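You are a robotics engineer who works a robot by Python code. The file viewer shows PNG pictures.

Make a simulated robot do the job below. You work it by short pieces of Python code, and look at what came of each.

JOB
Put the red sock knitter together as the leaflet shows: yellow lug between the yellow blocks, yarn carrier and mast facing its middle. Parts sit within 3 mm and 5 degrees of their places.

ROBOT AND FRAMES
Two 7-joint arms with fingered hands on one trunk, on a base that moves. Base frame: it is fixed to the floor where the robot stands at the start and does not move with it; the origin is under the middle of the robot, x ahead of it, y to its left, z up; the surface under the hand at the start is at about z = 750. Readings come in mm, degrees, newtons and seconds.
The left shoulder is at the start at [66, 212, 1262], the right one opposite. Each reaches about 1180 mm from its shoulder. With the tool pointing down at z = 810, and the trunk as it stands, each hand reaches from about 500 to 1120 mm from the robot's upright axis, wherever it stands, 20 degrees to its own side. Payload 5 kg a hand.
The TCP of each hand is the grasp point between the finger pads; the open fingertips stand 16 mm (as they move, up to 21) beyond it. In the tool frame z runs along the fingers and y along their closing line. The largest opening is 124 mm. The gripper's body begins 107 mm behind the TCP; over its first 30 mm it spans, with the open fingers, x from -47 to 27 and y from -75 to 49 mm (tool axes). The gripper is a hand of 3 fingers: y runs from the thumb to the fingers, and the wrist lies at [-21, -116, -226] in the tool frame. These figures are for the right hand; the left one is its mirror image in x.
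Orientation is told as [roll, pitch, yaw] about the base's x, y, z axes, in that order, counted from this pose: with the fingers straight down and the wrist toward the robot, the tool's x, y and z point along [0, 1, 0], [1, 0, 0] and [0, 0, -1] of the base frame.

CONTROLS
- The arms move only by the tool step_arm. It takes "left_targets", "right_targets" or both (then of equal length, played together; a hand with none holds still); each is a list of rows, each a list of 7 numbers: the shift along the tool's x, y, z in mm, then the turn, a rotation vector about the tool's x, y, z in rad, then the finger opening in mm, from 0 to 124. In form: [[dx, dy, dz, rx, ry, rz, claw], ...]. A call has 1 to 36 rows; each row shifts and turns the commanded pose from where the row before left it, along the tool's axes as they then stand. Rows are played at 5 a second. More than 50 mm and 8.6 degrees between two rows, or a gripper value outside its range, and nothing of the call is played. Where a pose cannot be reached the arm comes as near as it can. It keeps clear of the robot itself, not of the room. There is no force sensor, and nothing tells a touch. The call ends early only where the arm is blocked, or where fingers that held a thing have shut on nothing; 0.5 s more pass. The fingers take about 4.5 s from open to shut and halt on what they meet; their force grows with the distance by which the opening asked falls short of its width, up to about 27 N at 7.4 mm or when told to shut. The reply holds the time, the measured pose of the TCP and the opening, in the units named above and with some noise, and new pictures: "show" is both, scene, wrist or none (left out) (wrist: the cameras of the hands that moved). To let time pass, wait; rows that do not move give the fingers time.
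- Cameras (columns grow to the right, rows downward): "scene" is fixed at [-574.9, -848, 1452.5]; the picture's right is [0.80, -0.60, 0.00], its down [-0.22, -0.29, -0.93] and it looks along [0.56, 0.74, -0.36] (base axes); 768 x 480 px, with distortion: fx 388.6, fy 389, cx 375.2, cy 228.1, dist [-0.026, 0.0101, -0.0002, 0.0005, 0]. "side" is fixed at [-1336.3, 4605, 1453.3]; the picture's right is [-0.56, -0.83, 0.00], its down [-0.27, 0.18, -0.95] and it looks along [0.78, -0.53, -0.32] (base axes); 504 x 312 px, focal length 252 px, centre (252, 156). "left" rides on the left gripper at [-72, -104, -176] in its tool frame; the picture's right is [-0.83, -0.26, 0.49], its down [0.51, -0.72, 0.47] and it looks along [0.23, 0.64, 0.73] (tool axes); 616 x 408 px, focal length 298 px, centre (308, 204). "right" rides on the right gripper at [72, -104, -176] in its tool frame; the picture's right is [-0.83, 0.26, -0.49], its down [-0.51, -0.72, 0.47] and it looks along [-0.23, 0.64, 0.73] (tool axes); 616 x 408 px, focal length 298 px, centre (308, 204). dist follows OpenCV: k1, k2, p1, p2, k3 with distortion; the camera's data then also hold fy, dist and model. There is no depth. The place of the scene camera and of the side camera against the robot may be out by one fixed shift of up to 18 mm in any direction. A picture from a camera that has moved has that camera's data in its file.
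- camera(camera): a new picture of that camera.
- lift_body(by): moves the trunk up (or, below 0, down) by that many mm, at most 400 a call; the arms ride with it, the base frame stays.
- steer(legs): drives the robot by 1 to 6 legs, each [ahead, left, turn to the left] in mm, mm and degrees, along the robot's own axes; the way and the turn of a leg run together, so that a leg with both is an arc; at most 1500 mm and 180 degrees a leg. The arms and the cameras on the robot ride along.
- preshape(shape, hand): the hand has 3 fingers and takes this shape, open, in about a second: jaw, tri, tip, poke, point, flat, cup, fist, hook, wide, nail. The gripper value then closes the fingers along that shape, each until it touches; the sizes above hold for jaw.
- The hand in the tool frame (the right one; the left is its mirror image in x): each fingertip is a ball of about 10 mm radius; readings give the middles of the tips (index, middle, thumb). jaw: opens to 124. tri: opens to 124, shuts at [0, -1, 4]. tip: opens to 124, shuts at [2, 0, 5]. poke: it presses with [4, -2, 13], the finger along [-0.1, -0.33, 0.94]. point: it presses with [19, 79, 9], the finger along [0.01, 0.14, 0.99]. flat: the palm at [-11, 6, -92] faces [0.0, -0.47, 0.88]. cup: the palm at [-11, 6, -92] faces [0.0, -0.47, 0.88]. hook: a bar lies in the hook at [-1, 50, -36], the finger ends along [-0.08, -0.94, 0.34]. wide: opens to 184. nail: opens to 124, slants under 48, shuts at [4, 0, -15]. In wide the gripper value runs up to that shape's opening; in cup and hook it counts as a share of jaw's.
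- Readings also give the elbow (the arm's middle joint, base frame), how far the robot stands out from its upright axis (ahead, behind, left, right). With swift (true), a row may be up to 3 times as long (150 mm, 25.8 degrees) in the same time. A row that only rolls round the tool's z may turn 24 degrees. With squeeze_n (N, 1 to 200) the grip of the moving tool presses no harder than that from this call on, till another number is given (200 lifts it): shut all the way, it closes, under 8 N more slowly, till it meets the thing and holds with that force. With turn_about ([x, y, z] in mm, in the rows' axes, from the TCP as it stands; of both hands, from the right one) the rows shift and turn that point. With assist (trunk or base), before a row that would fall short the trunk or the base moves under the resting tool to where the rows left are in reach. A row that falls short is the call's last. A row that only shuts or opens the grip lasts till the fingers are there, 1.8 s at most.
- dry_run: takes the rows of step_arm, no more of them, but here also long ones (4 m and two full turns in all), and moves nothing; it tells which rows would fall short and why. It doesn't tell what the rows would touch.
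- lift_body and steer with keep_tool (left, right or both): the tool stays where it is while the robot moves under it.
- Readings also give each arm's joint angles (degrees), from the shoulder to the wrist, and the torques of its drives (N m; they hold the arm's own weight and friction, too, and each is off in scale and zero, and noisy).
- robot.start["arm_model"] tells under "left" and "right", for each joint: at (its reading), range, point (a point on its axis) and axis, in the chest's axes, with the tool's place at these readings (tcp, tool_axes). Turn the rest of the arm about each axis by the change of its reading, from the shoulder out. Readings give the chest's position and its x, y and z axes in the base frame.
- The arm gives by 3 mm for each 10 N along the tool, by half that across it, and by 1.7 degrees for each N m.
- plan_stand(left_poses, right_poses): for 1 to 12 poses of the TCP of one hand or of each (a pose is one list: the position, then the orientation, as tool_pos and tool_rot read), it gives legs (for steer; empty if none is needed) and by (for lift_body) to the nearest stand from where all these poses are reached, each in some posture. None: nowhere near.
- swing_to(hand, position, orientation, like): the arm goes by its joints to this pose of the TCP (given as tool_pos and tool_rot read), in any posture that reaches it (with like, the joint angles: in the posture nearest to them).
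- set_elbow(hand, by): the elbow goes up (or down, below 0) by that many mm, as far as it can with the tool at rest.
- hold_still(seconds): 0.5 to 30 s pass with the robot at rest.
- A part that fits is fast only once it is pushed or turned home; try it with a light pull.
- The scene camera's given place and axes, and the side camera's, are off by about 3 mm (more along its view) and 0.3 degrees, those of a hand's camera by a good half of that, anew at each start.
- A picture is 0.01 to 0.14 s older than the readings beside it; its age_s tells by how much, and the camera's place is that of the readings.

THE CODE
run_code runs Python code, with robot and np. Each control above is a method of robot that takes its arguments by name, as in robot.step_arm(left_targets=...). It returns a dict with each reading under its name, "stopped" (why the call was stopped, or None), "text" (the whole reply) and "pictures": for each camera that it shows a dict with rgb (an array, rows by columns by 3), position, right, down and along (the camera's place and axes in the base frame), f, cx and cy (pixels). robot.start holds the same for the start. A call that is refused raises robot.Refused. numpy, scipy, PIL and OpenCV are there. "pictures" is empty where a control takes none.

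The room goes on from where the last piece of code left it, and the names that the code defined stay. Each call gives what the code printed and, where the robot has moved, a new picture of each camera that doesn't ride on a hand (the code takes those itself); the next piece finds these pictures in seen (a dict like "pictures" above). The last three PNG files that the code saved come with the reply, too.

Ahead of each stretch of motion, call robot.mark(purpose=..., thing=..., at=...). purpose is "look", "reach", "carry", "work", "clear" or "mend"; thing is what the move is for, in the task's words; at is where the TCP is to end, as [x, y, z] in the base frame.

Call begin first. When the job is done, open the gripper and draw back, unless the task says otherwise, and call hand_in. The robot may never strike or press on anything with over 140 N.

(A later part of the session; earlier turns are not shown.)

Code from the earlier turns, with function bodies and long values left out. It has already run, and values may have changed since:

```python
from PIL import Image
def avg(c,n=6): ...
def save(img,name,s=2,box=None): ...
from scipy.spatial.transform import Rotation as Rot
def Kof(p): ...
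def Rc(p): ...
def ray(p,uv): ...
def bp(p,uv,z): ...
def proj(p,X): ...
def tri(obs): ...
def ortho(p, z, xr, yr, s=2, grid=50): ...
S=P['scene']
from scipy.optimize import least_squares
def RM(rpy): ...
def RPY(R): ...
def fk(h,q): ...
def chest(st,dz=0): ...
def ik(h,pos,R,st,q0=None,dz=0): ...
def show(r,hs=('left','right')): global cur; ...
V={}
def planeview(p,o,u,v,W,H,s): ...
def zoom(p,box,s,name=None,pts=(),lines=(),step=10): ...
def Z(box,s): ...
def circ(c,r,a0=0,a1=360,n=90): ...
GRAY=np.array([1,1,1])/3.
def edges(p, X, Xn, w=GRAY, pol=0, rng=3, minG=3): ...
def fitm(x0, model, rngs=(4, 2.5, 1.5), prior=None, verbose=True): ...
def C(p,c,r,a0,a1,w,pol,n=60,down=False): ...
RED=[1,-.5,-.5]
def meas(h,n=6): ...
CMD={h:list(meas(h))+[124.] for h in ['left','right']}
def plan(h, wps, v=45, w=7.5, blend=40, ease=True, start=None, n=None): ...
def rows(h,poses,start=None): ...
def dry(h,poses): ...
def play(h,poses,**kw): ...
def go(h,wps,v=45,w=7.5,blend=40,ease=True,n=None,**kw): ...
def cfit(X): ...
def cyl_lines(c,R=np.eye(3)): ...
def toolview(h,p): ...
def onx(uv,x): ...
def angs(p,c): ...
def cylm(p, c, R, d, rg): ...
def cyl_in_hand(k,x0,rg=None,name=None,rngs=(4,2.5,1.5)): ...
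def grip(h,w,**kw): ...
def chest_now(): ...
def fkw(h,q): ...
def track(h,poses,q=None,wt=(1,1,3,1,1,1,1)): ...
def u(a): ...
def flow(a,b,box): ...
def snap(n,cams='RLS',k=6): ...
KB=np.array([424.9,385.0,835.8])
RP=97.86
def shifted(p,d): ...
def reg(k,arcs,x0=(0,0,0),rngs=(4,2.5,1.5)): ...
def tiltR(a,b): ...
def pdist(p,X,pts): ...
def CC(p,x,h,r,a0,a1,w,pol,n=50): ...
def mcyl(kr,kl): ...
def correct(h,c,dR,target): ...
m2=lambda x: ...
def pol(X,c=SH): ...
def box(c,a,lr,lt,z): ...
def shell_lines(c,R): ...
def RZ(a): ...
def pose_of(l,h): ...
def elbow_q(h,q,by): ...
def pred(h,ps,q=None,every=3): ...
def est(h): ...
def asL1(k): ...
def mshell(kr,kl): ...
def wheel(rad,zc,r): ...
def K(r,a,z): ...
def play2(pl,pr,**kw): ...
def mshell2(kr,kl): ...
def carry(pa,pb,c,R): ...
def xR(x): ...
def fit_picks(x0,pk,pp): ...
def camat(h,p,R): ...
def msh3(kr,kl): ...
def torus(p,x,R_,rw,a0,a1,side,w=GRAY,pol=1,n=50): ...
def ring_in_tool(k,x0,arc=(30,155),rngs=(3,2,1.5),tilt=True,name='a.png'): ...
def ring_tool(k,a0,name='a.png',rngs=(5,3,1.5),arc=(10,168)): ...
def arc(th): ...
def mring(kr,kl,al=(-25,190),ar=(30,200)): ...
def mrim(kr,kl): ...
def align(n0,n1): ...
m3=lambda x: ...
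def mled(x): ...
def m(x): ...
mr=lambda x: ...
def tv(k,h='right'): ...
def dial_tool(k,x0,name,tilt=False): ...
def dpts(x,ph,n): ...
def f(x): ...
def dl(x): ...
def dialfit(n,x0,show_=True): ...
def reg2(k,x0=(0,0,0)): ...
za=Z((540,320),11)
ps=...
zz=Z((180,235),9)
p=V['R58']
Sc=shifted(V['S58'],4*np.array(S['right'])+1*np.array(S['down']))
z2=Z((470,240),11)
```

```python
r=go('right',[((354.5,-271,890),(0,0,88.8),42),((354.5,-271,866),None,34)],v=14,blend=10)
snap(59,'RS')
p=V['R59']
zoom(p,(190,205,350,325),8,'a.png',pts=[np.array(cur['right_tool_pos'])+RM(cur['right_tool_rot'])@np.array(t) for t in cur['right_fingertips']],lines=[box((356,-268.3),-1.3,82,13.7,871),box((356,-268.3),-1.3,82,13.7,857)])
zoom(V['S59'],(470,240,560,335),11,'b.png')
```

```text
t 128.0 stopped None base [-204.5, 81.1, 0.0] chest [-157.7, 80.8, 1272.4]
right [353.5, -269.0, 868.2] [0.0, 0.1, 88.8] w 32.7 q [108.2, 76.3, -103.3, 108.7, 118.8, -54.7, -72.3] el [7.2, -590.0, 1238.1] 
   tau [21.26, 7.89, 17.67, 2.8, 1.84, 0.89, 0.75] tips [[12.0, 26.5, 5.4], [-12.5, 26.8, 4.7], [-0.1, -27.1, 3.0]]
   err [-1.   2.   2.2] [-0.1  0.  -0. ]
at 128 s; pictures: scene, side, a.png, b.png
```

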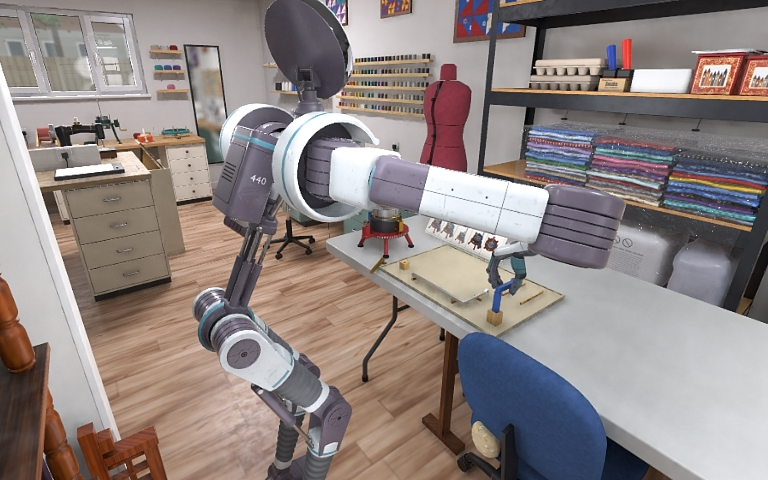

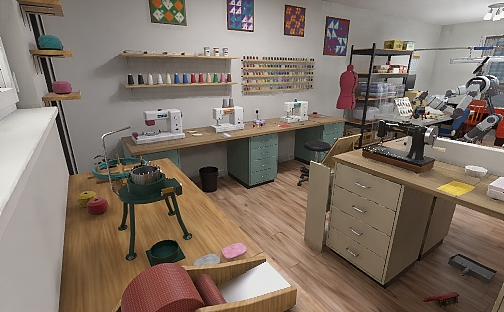

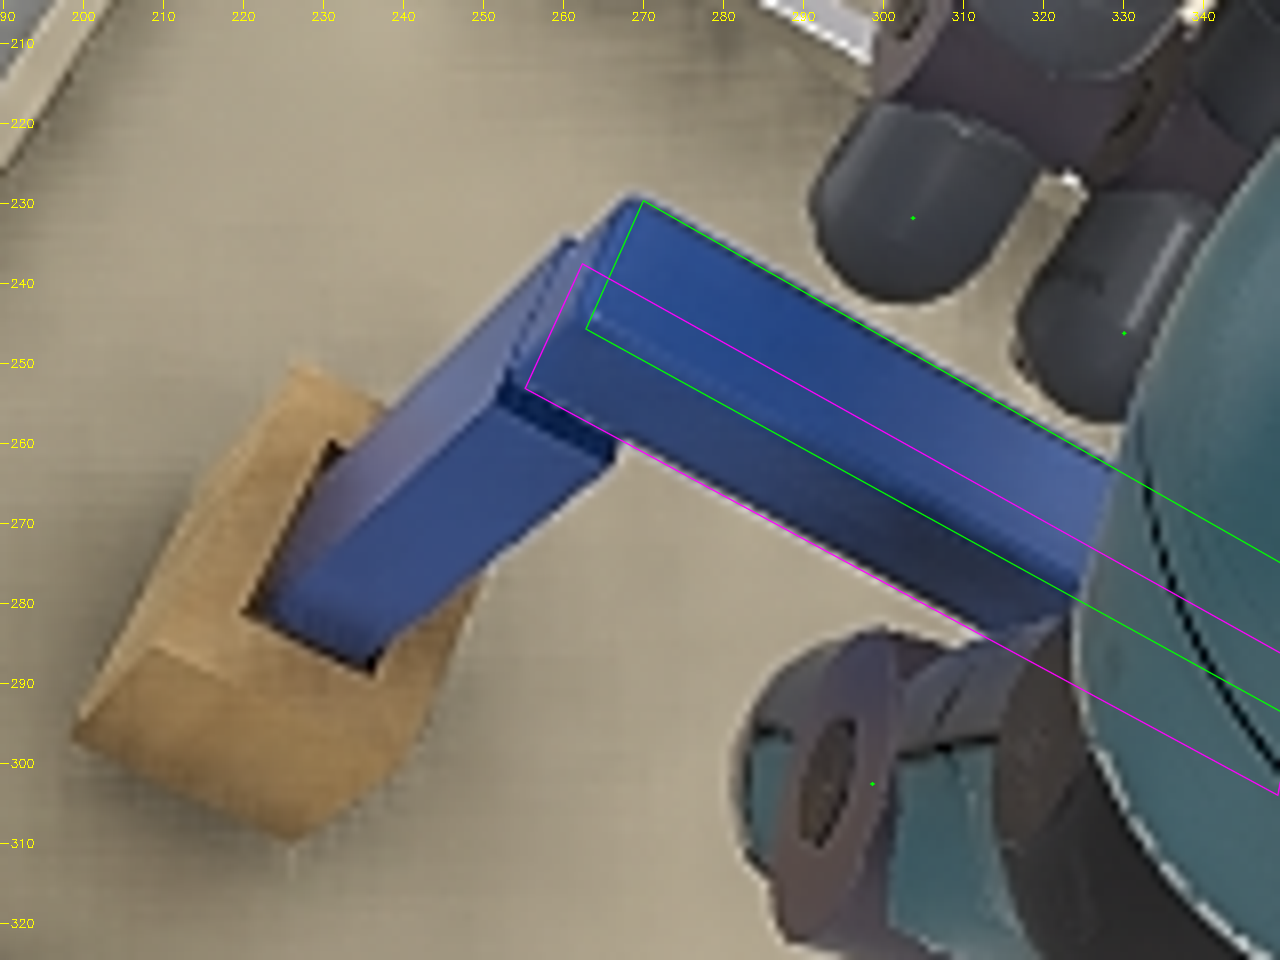

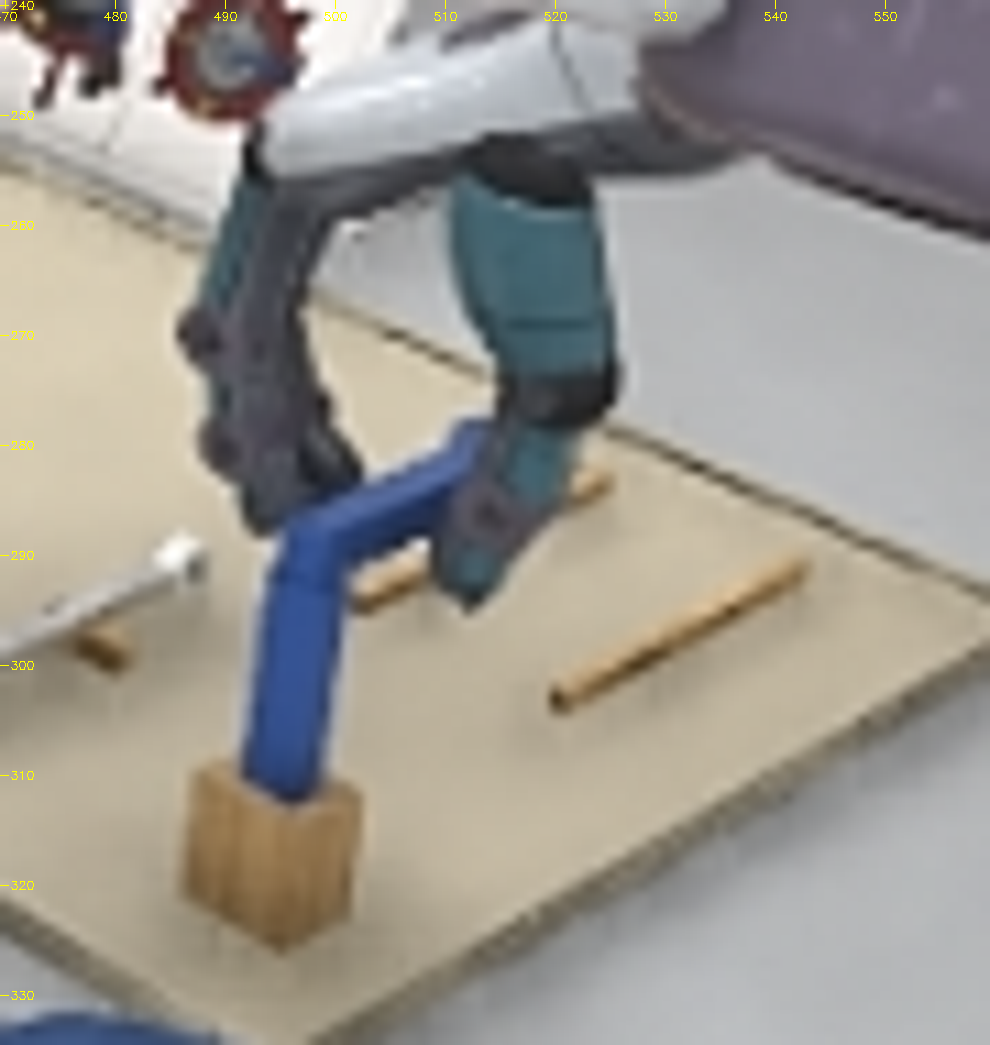

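```python
r=grip('right',0,squeeze_n=18)
snap(60,'RS')
p=V['R60']
zoom(p,(190,205,350,325),8,'a.png',pts=[np.array(cur['right_tool_pos'])+RM(cur['right_tool_rot'])@np.array(t) for t in cur['right_fingertips']],lines=[box((356,-268.3),-1.3,82,13.7,871),box((356,-268.3),-1.3,82,13.7,857)])
zoom(V['S60'],(470,240,560,335),11,'b.png')
```

```text
t 129.9 stopped None base [-204.5, 81.1, 0.0] chest [-157.7, 80.8, 1272.4]
right [353.3, -268.9, 868.4] [-0.1, 0.1, 88.8] w 7.9 q [108.2, 76.3, -103.2, 108.7, 118.9, -54.7, -72.4] el [3.6, -589.6, 1236.5] 
   tau [19.64, 6.9, 16.76, 2.9, 1.39, 0.85, 0.62] tips [[11.6, 12.3, 5.0], [-11.6, 12.2, 4.7], [0.3, -16.7, 2.8]]
   err [-1.2  2.1  2.4] [-0.1 -0.1  0. ]
at 130 s; pictures: scene, side, a.png, b.png
```

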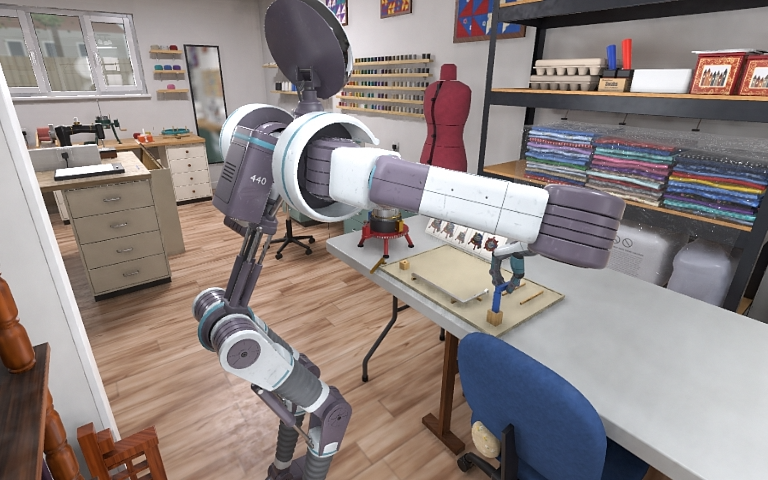

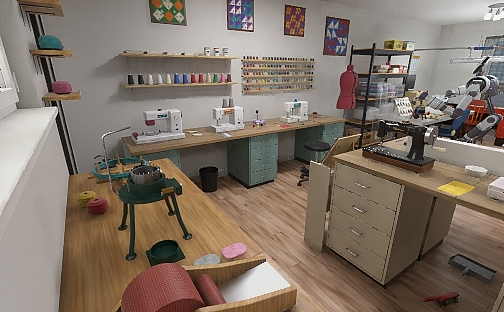

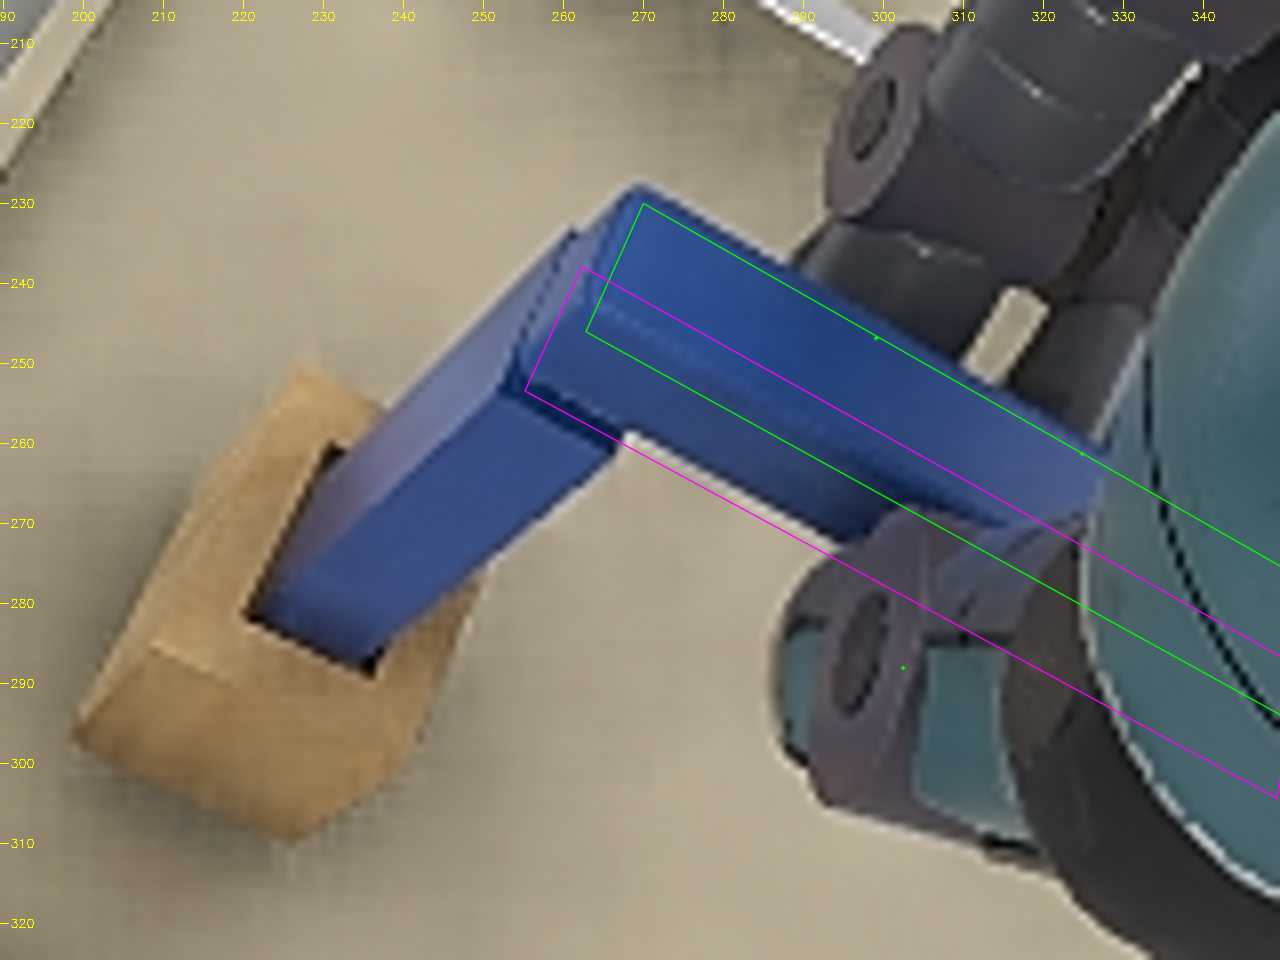

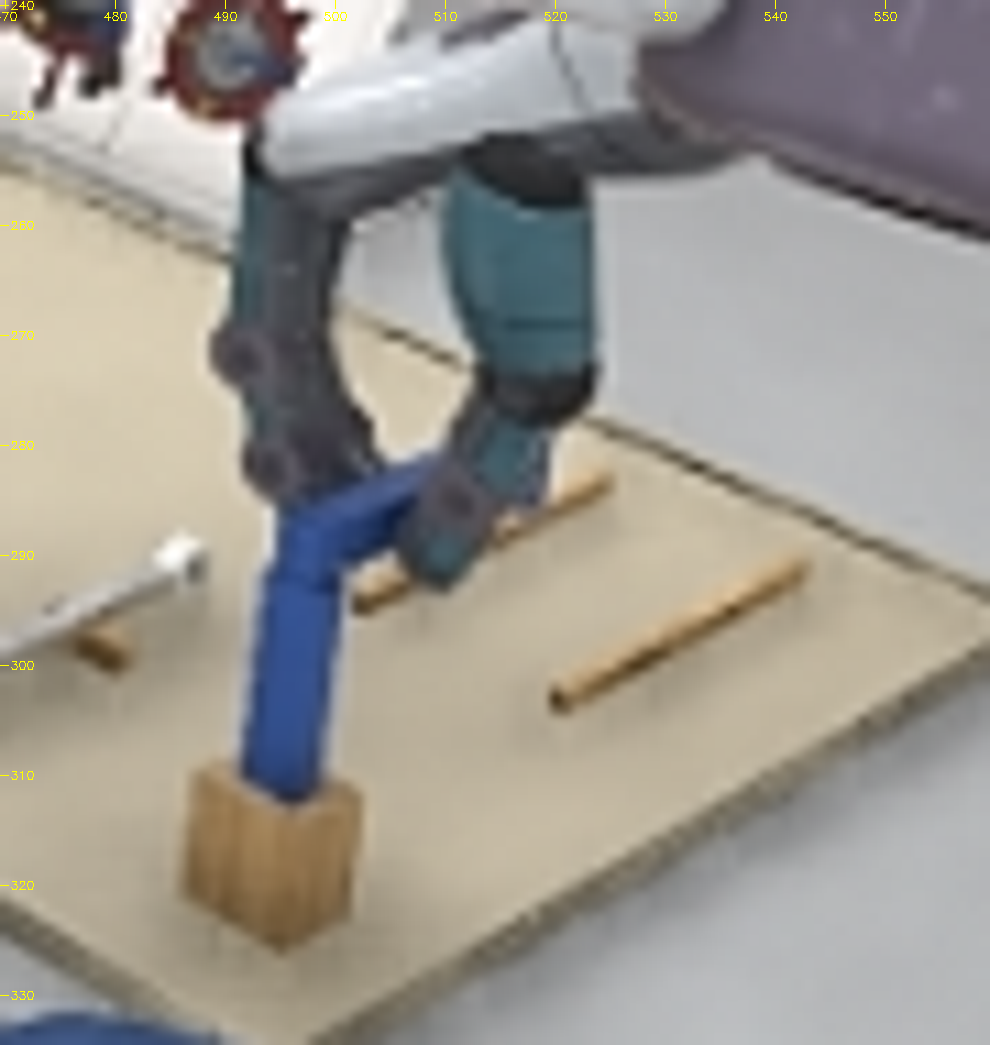

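```python
robot.mark(purpose='carry',thing='ribber arm',at=[420,434,967])
p=CMD['right'][0]
r=go('right',[(p+[-0.3,-0.5,56],None,None)],v=10)
snap(61,'RS')
p=V['R61']
zoom(p,(180,205,350,335),7,'a.png')
zoom(V['S61'],(470,240,560,335),11,'b.png')
```

```text
t 132.0 stopped None base [-204.5, 81.1, 0.0] chest [-157.0, 78.8, 1271.3]
right [351.2, -270.4, 922.2] [-0.1, 0.1, 88.8] w 8.5 q [113.3, 78.2, -102.2, 111.2, 119.6, -59.3, -68.8] el [-7.6, -592.7, 1252.4] 
   tau [22.04, 6.35, 17.91, 2.36, 1.98, 0.75, 0.63] tips [[11.6, 12.3, 5.0], [-11.6, 12.2, 4.7], [0.3, -16.7, 2.8]]
   err [-3.   1.1  0.2] [-0.1 -0.1  0. ]
at 132 s; pictures: scene, side, a.png, b.png
```

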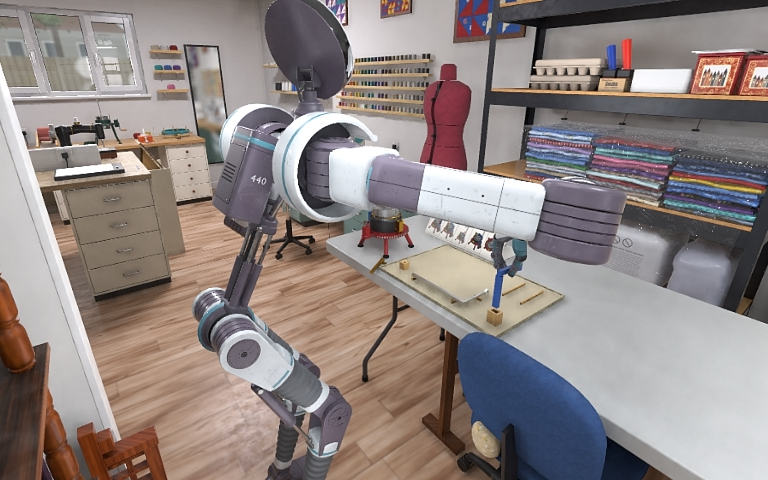

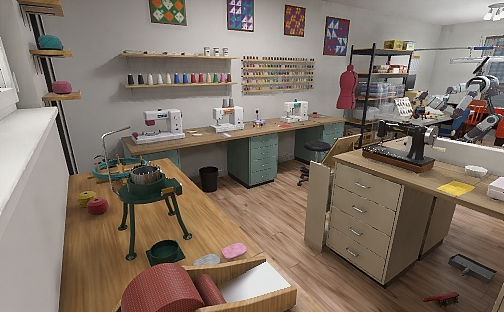

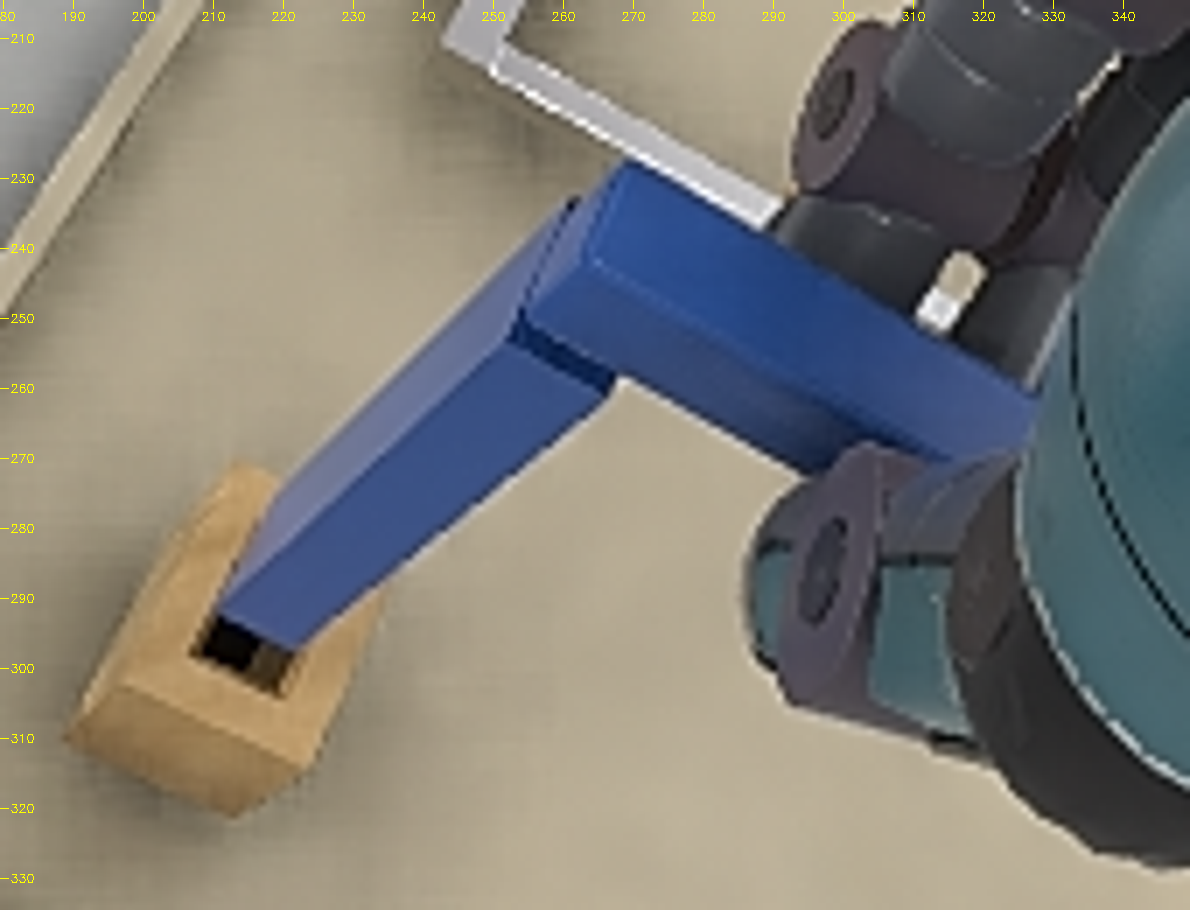

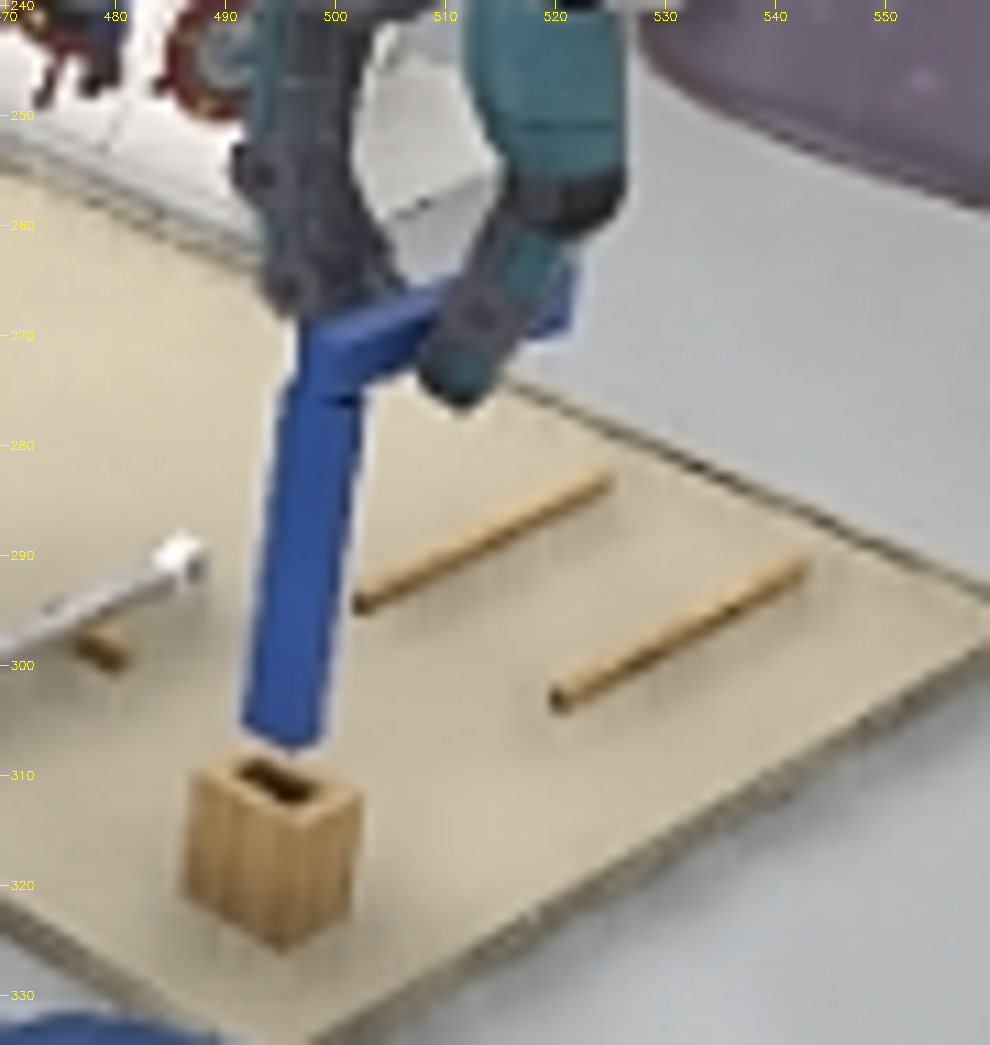

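```python
ps=plan('right',[((356,-265,960),(0,0,86),None),((385,200,1105),(0,0,25),None),((412,436,1112),(0,0,6.5),None),((417,432,1016),None,None)],v=36,w=6,blend=50)
q=pred('right',ps,every=3); dry('right',ps)
for a in ps[-11:]: print((a[0]+a[1]@[34,0,110]).round())
r=play('right',ps)
snap(62,'RL')
save(V['R62']['rgb'],'a.png',2); save(V['L62']['rgb'],'b.png',2)
```

```text
2 tcp [ 358. -233.  969.] q [ 117.   78. -101.  116.  116.  -57.  -54.] el [  -2. -593. 1260.] wr [ 363. -350. 1195.] margin 28 err 0.0
5 tcp [ 364. -131. 1002.] q [ 121.   71. -101.  124.  101.  -49.  -21.] el [  48. -575. 1274.] wr [ 342. -246. 1227.] margin 20 err 0.0
8 tcp [ 371.  -28. 1034.] q [ 123.   60. -100.  129.   81.  -49.   18.] el [ 126. -532. 1295.] wr [ 322. -136. 1259.] margin 15 err 0.0
11 tcp [ 377.   74. 1066.] q [125.  46. -97. 129.  68. -59.  50.] el [ 215. -452. 1320.] wr [ 305.  -19. 1291.] margin 15 err 0.0
14 tcp [ 384.  177. 1097.] q [128.  30. -95. 124.  65. -72.  73.] el [ 285. -339. 1353.] wr [ 292.  103. 1323.] margin 20 err 0.0
17 tcp [ 394.  282. 1107.] q [129.  14. -94. 114.  65. -79.  85.] el [ 321. -215. 1370.] wr [ 291.  225. 1333.] margin 30 err 0.0
20 tcp [ 407.  389. 1110.] q [129.  -0. -94.  99.  66. -84.  92.] el [ 326.  -93. 1373.] wr [ 296.  347. 1336.] margin 23 err 0.0
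23 tcp [ 415.  433. 1052.] q [125.  -7. -97.  92.  62. -84.  96.] el [ 325.  -39. 1340.] wr [ 303.  399. 1277.] margin 16 err 0.0
25 tcp [ 417.  432. 1016.] q [ 123.   -7. -100.   92.   60.  -82.   98.] el [ 328.  -38. 1321.] wr [ 304.  398. 1242.] margin 16 err 0.0
dry 26 every row is in reach
right fingertips at the last pose, as now bent (base frame): [[428.0, 447.0, 1012.0], [430.0, 423.0, 1012.0], [400.0, 432.0, 1014.0]]
[373. 242. 994.]
[378. 278. 996.]
[384. 315. 997.]
[389. 351. 998.]
[ 395.  387. 1000.]
[ 401.  422. 1000.]
[406. 453. 996.]
[409. 467. 975.]
[411. 467. 942.]
[413. 466. 918.]
[413. 466. 906.]
t 137.6 stopped None base [-204.5, 81.1, 0.0] chest [-157.0, 78.9, 1270.8]
right [416.7, 435.2, 1019.5] [-0.2, -0.2, 6.6] w 8.1 q [116.2, -6.8, -93.0, 91.7, 53.7, -88.7, 93.2] el [334.1, -39.7, 1269.1] 
   tau [35.75, 4.64, 19.79, 0.28, -0.67, 0.8, 0.69] tips [[11.6, 12.3, 5.0], [-11.6, 12.2, 4.7], [0.3, -16.7, 2.8]]
   err [-0.3  3.2  3.5] [-0.18 -0.22  0.1 ]
at 138 s; pictures: scene, side, a.png, b.png
```

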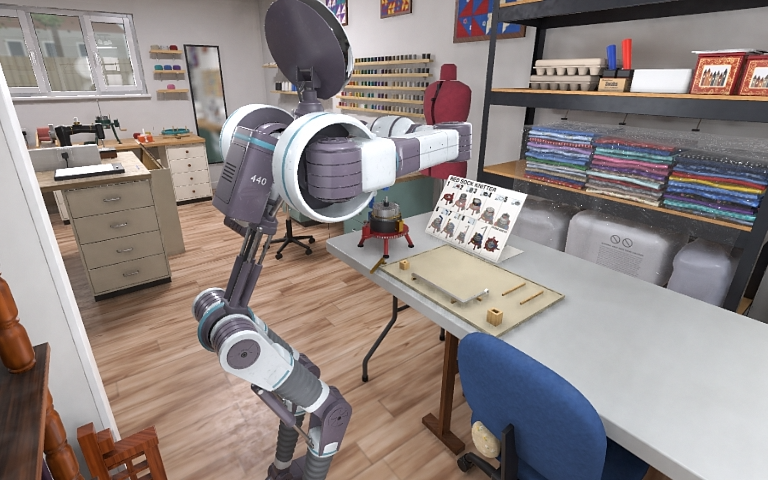

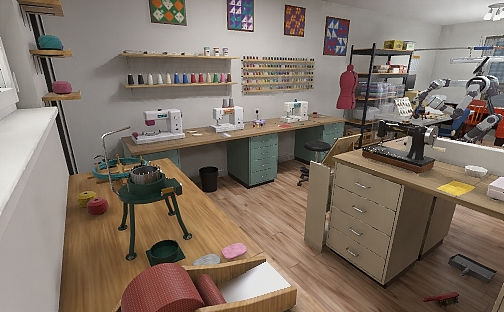

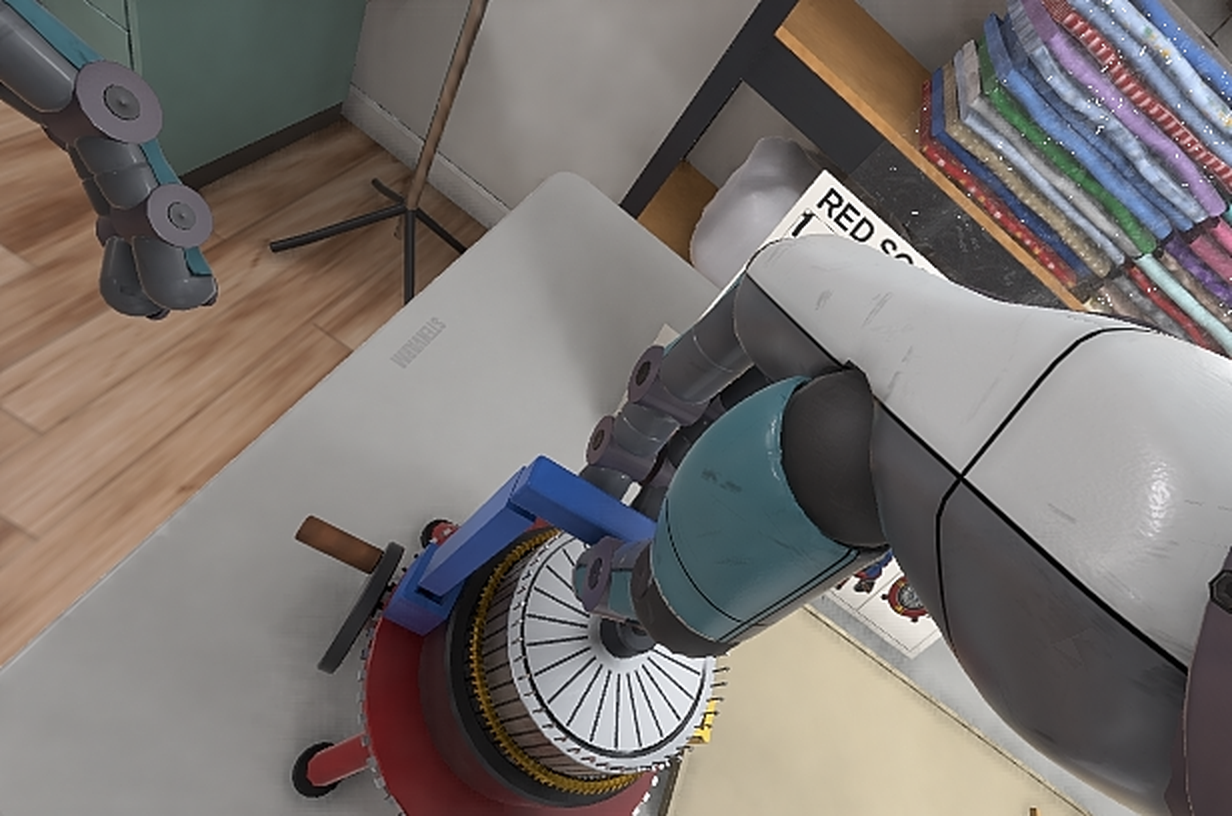

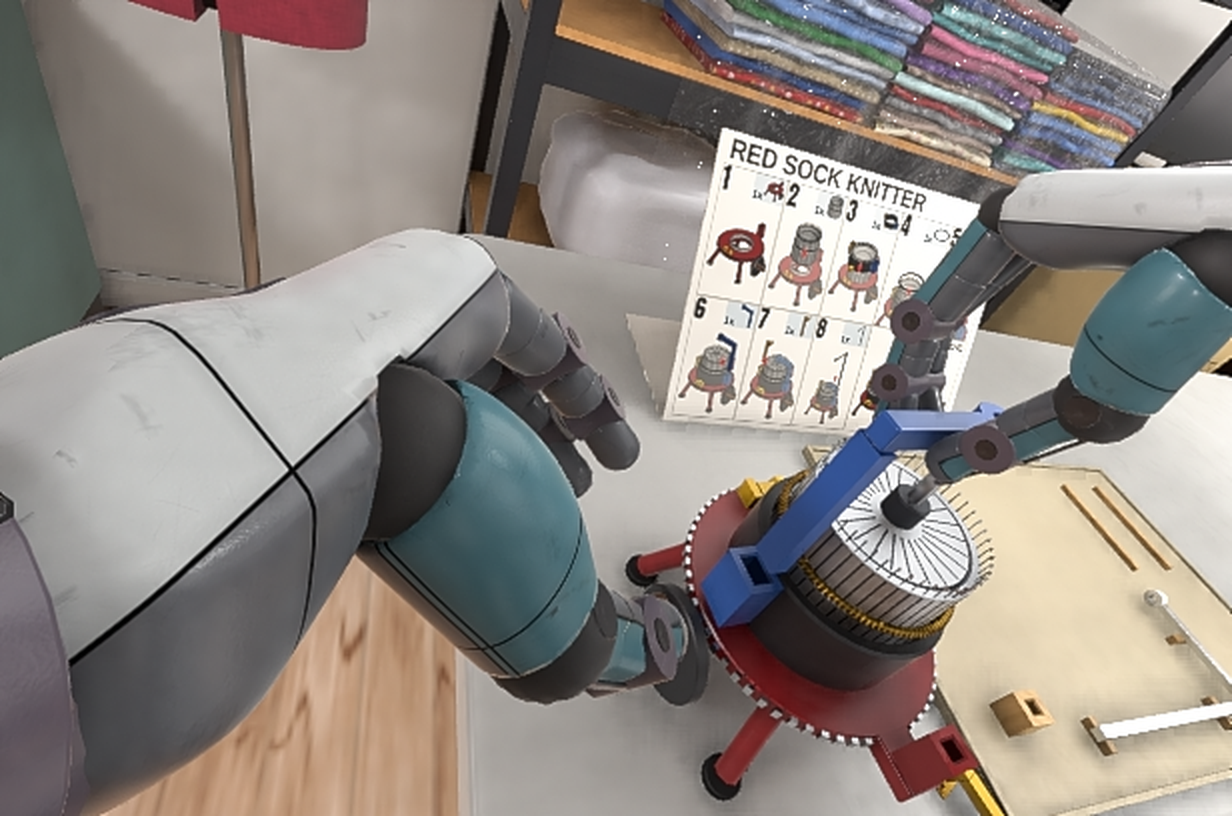

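```python
reg('L62',[(20,75),(115,170),(200,225)],x0=(0,0,1.5))
def reg3(k,x0=(0,0,0)):
    m=lambda x:[C(V[k],KB+x,RP,110,165,RED,-1,40),C(V[k],np.array([424.2,385.4,935.2])+x,56.8,90,215,GRAY,-1,60),C(V[k],np.array([424.9,385.8,934.7])+x,49.2,90,250,GRAY,-1,60)]
    x=fitm(x0,m,(3,2,1.5),prior=lambda x:(x-[0,1,1.5])*0.2); V[k+'r']=shifted(V[k],-x); return x
reg3('R62',(1,1,1))
SB=K(82.5,96.5,890)
L=[box(SB,96.5,24.5,30.4,890),box(SB,96.5,15,21,890),circ((424.2,385.4,935.2),56.8),circ(KB,RP),circ((424.9,385.8,934.7),49.2)]
zoom(V['R62r'],(175,215,375,408),5,'c.png',lines=L)
zoom(V['R62r'],(185,220,295,325),10,'a.png')
zoom(V['L62r'],(345,195,510,320),8,'b.png',lines=L[:1])
```

```text
fit [-0.82, 0.03, 1.22] [(40, 0.14), (40, 0.19), (40, 0.13)]
fit [-0.33, -0.29, 1.53] [(36, 0.25), (60, 0.24), (60, 0.12)]
at 138 s; pictures: c.png, a.png, b.png
```

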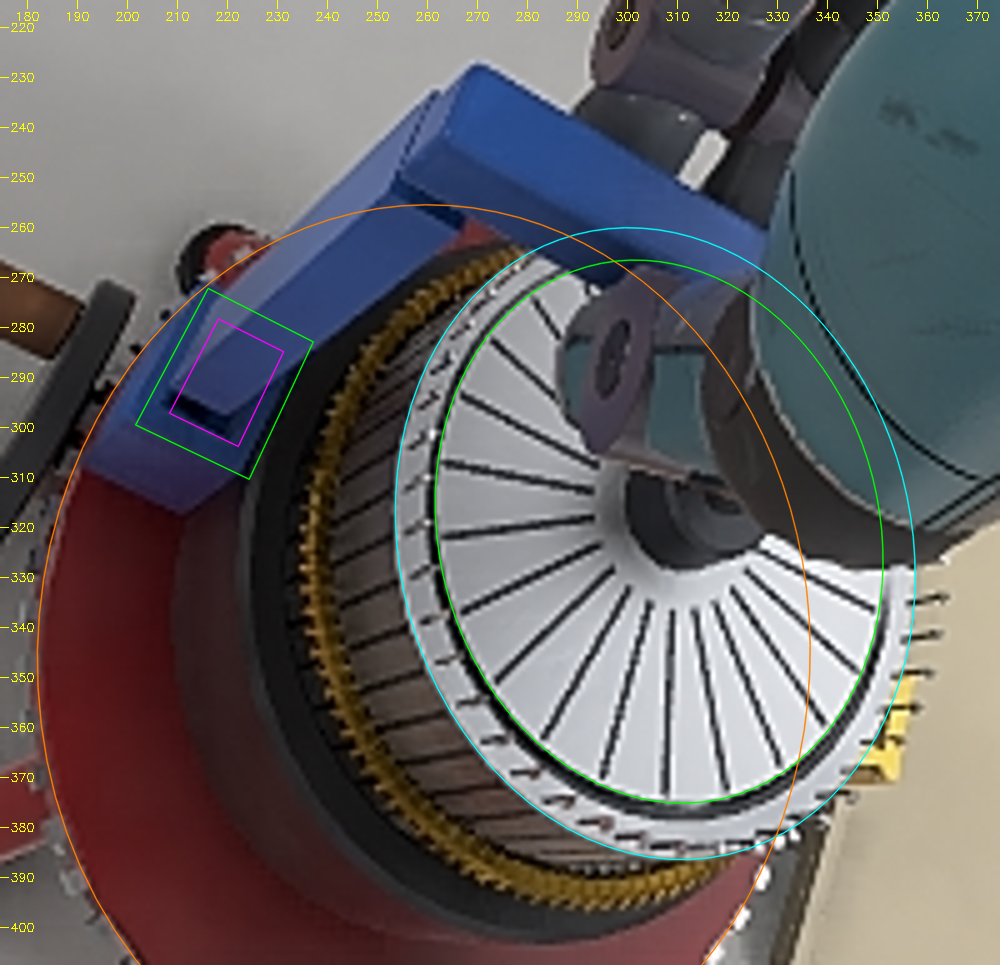

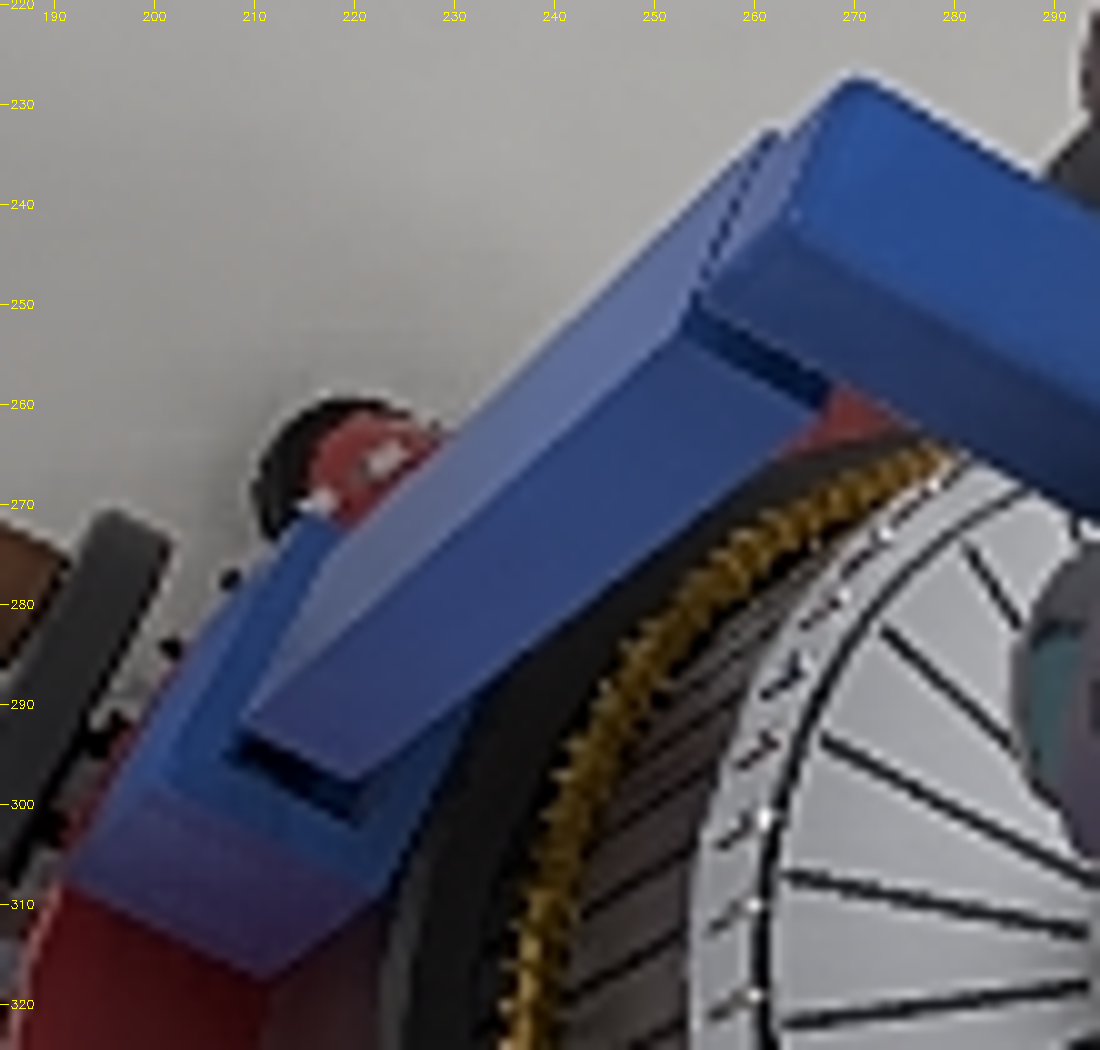

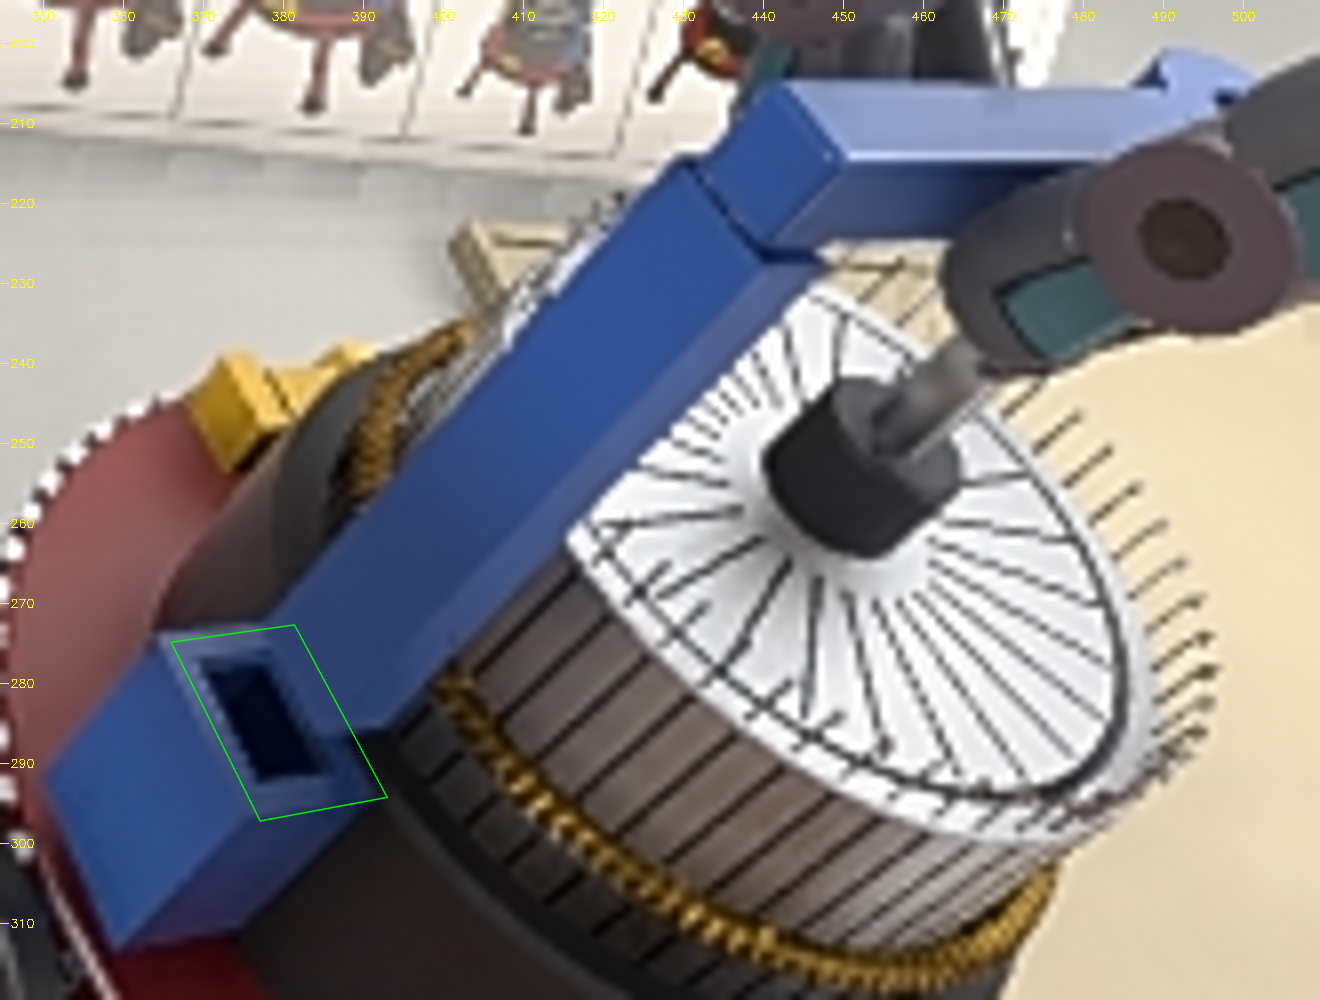

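```python
zr=Z((185,220),10); zl=Z((345,195),8); pr_,pl_=V['R62r'],V['L62r']
def frame(x): # x: pos(3), tilt(2), heading of outward axis
    return tiltR(x[3],x[4])@RZ(x[5])
# part coords: (out, side(+ = ccw of out = near side here), up)
def armpts(x,d):
    la,lt,H,wb,hb=d
    P=dict(bon=(la/2,lt/2,0),bin=(-la/2,lt/2,0),bof=(la/2,-lt/2,0),ton=(la/2,lt/2,H),tin=(-la/2,lt/2,H),tof=(la/2,-lt/2,H),Bof=(la/2,-wb/2,H+hb),Bon=(la/2,wb/2,H+hb),
           Bif=(-70,-wb/2,H+hb),Bin=(-70,wb/2,H+hb),Lon=(la/2,wb/2,H),Lin=(-70,wb/2,H))
    return {k:x[:3]+frame(x)@np.array(v) for k,v in P.items()}
def ldist(p,A,B,uv):
    a,b=proj(p,A),proj(p,B); t=(b-a)/np.linalg.norm(b-a); return (np.array(uv)-a)@np.array([-t[1],t[0]])
obs=[(pr_,'bon',zr(238,728)),(pr_,'bin',zr(348,780)),(pr_,'bof',zr(315,575)),(pr_,'ton',zr(681,332)),(pr_,'tin',zr(820,409)),(pr_,'tof',zr(770,127)),(pr_,'Bof',zr(855,68)),(pr_,'Bon',zr(797,217)),
     (pl_,'bon',zl(325,735)),(pl_,'bin',zl(385,727)),(pl_,'bof',zl(268,622)),(pl_,'ton',zl(760,262)),(pl_,'tin',zl(826,259)),(pl_,'tof',zl(676,157)),(pl_,'Bof',zl(778,78)),(pl_,'Bon',zl(842,157))]
lobs=[(pl_,'Bof','Bif',zl(1135,88)),(pl_,'Bon','Bin',zl(1100,160)),(pr_,'Bof','Bif',Z((175,215),5)(760,225)),(pr_,'Lon','Lin',zr(1085,520))]
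def f(y):
    P=armpts(y[:6],y[6:]); return np.r_[np.concatenate([proj(p,P[k])-uv for p,k,uv in obs]),[ldist(p,P[a],P[b],uv) for p,a,b,uv in lobs]]
s=least_squares(f,[415,468,908,0,0,96.5,12,18,100,14,14]); print(s.x,np.std(s.fun)); xa=s.x; print(s.fun.round(1))
so=[(pr_,(1,1,0),zr(158,785)),(pr_,(-1,1,0),zr(382,895)),(pr_,(1,-1,0),zr(305,513)),(pr_,(1,1,1),zr(222,760)),(pr_,(-1,1,1),zr(358,828)),
    (pl_,(1,-1,0),zl(163,634)),(pl_,(1,1,0),zl(255,820)),(pl_,(-1,1,0),zl(385,795)),(pl_,(1,-1,1),zl(196,665)),(pl_,(1,1,1),zl(256,785)),(pl_,(-1,1,1),zl(330,773)),(pl_,(-1,-1,1),zl(266,658))]
def g(y):
    return np.concatenate([proj(p,y[:3]+RZ(y[3])@[a*y[4+2*h]/2,b*y[5+2*h]/2,0])-uv for p,(a,b,h),uv in so])
s=least_squares(g,np.r_[SB,96.5,24.5,30.4,15,21]); print(s.x,np.std(s.fun)); xs=s.x
print('eye',xa[:3]+frame(xa)@[-82.5,0,xa[8]-3], 'pin dist',pol(xs[:3],np.array([424.9,385.8,0])))
```

```text
[409.97 472.92 911.12   1.91   1.67  96.81  11.12  17.14 101.3   12.46
  15.88] 0.45434368142120424
[-0.  -0.2 -0.2 -0.   0.6 -1.2  0.2 -0.4  0.2 -0.3  0.1  0.6  0.3 -0.4
 -0.2 -0.7  0.2  0.1 -0.1 -0.1  0.2  1.4  0.7  0.7  0.3  0.8  0.5  0.4
 -0.6  0.3 -0.2  0.2 -0.   0.2  0.1 -0. ]
[415.83 469.02 890.15  96.6   24.07  30.93  14.51  20.65] 0.4500295470284783
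eye [ 422.56  387.77 1006.3 ] pin dist [[ 83.72  96.22 890.15]]
at 138 s; pictures: none, as the robot has not moved
```

```python
dR=RZ(96.35)@frame(xa).T
p,R,w=correct('right',xa[:3],dR,(415.8,469.0,895.5)); print(p-CMD['right'][0],RPY(R))
r=go('right',[(p,R,None)],n=4)
snap(63,'RL'); reg('L63',[(20,75),(115,170),(200,225)],x0=(0,0,1.5)); reg3('R63',(0,0,1.5))
def armlines(x):
    la,lt,H,wb,hb=x[6:11]; F=frame(x); T=lambda A:np.array(A)@F.T+x[:3]
    b=[(la/2,lt/2),(-la/2,lt/2),(-la/2,-lt/2),(la/2,-lt/2),(la/2,lt/2)]
    return [T([(a,c,0) for a,c in b]+[(a,c,H) for a,c in b]),T([(la/2,wb/2,H+hb),(-70,wb/2,H+hb),(-70,-wb/2,H+hb),(la/2,-wb/2,H+hb),(la/2,wb/2,H+hb)]),T(circ((-84,0,H+hb+1),13))]
def toX(c,F):
    hd=np.degrees(np.arctan2(F[1,0],F[0,0])); return np.r_[c,np.degrees(Rot.from_matrix(F@RZ(hd).T).as_rotvec()[:2]),hd]
x1=np.r_[toX(*carry(V['R62r'],V['R63r'],xa[:3],frame(xa))),xa[6:]]; print(x1)
L=armlines(x1)+[box(xs[:3],xs[3],xs[4],xs[5],xs[2])]
zoom(V['R63r'],(185,220,295,325),10,'a.png',lines=L)
zoom(V['L63r'],(345,195,510,320),8,'b.png',lines=L)
a=zoom(V['R63r'],(190,262,245,317),14); b=zoom(V['L63r'],(350,255,405,310),14)
Image.fromarray(np.clip(np.hstack([a,b])*1.6,0,255).astype(np.uint8)).save('c.png')
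```

```text
[  2.46  -0.43 -14.15] [-2.09 -1.44  6.07]
t 138.9 stopped None base [-204.5, 81.1, 0.0] chest [-156.9, 79.0, 1271.5]
right [419.9, 431.9, 1004.0] [-1.9, -1.5, 6.2] w 8.1 q [112.9, -7.3, -92.3, 91.2, 49.3, -91.6, 92.0] el [329.8, -37.9, 1244.1] 
   tau [38.51, 3.17, 18.87, 1.7, -0.89, 0.75, 0.5] tips [[11.6, 12.3, 5.0], [-11.6, 12.2, 4.7], [0.3, -16.7, 2.8]]
   err [0.44 0.33 2.15] [ 0.19 -0.04  0.14]
fit [-0.88, -0.02, 1.36] [(40, 0.12), (40, 0.19), (40, 0.13)]
fit [-0.68, 0.94, 1.0] [(34, 0.14), (60, 0.24), (60, 0.12)]
[415.62 467.05 893.02   0.19   0.38  96.26  11.12  17.14 101.3   12.46
  15.88]
at 139 s; pictures: scene, side, a.png, b.png, c.png
```

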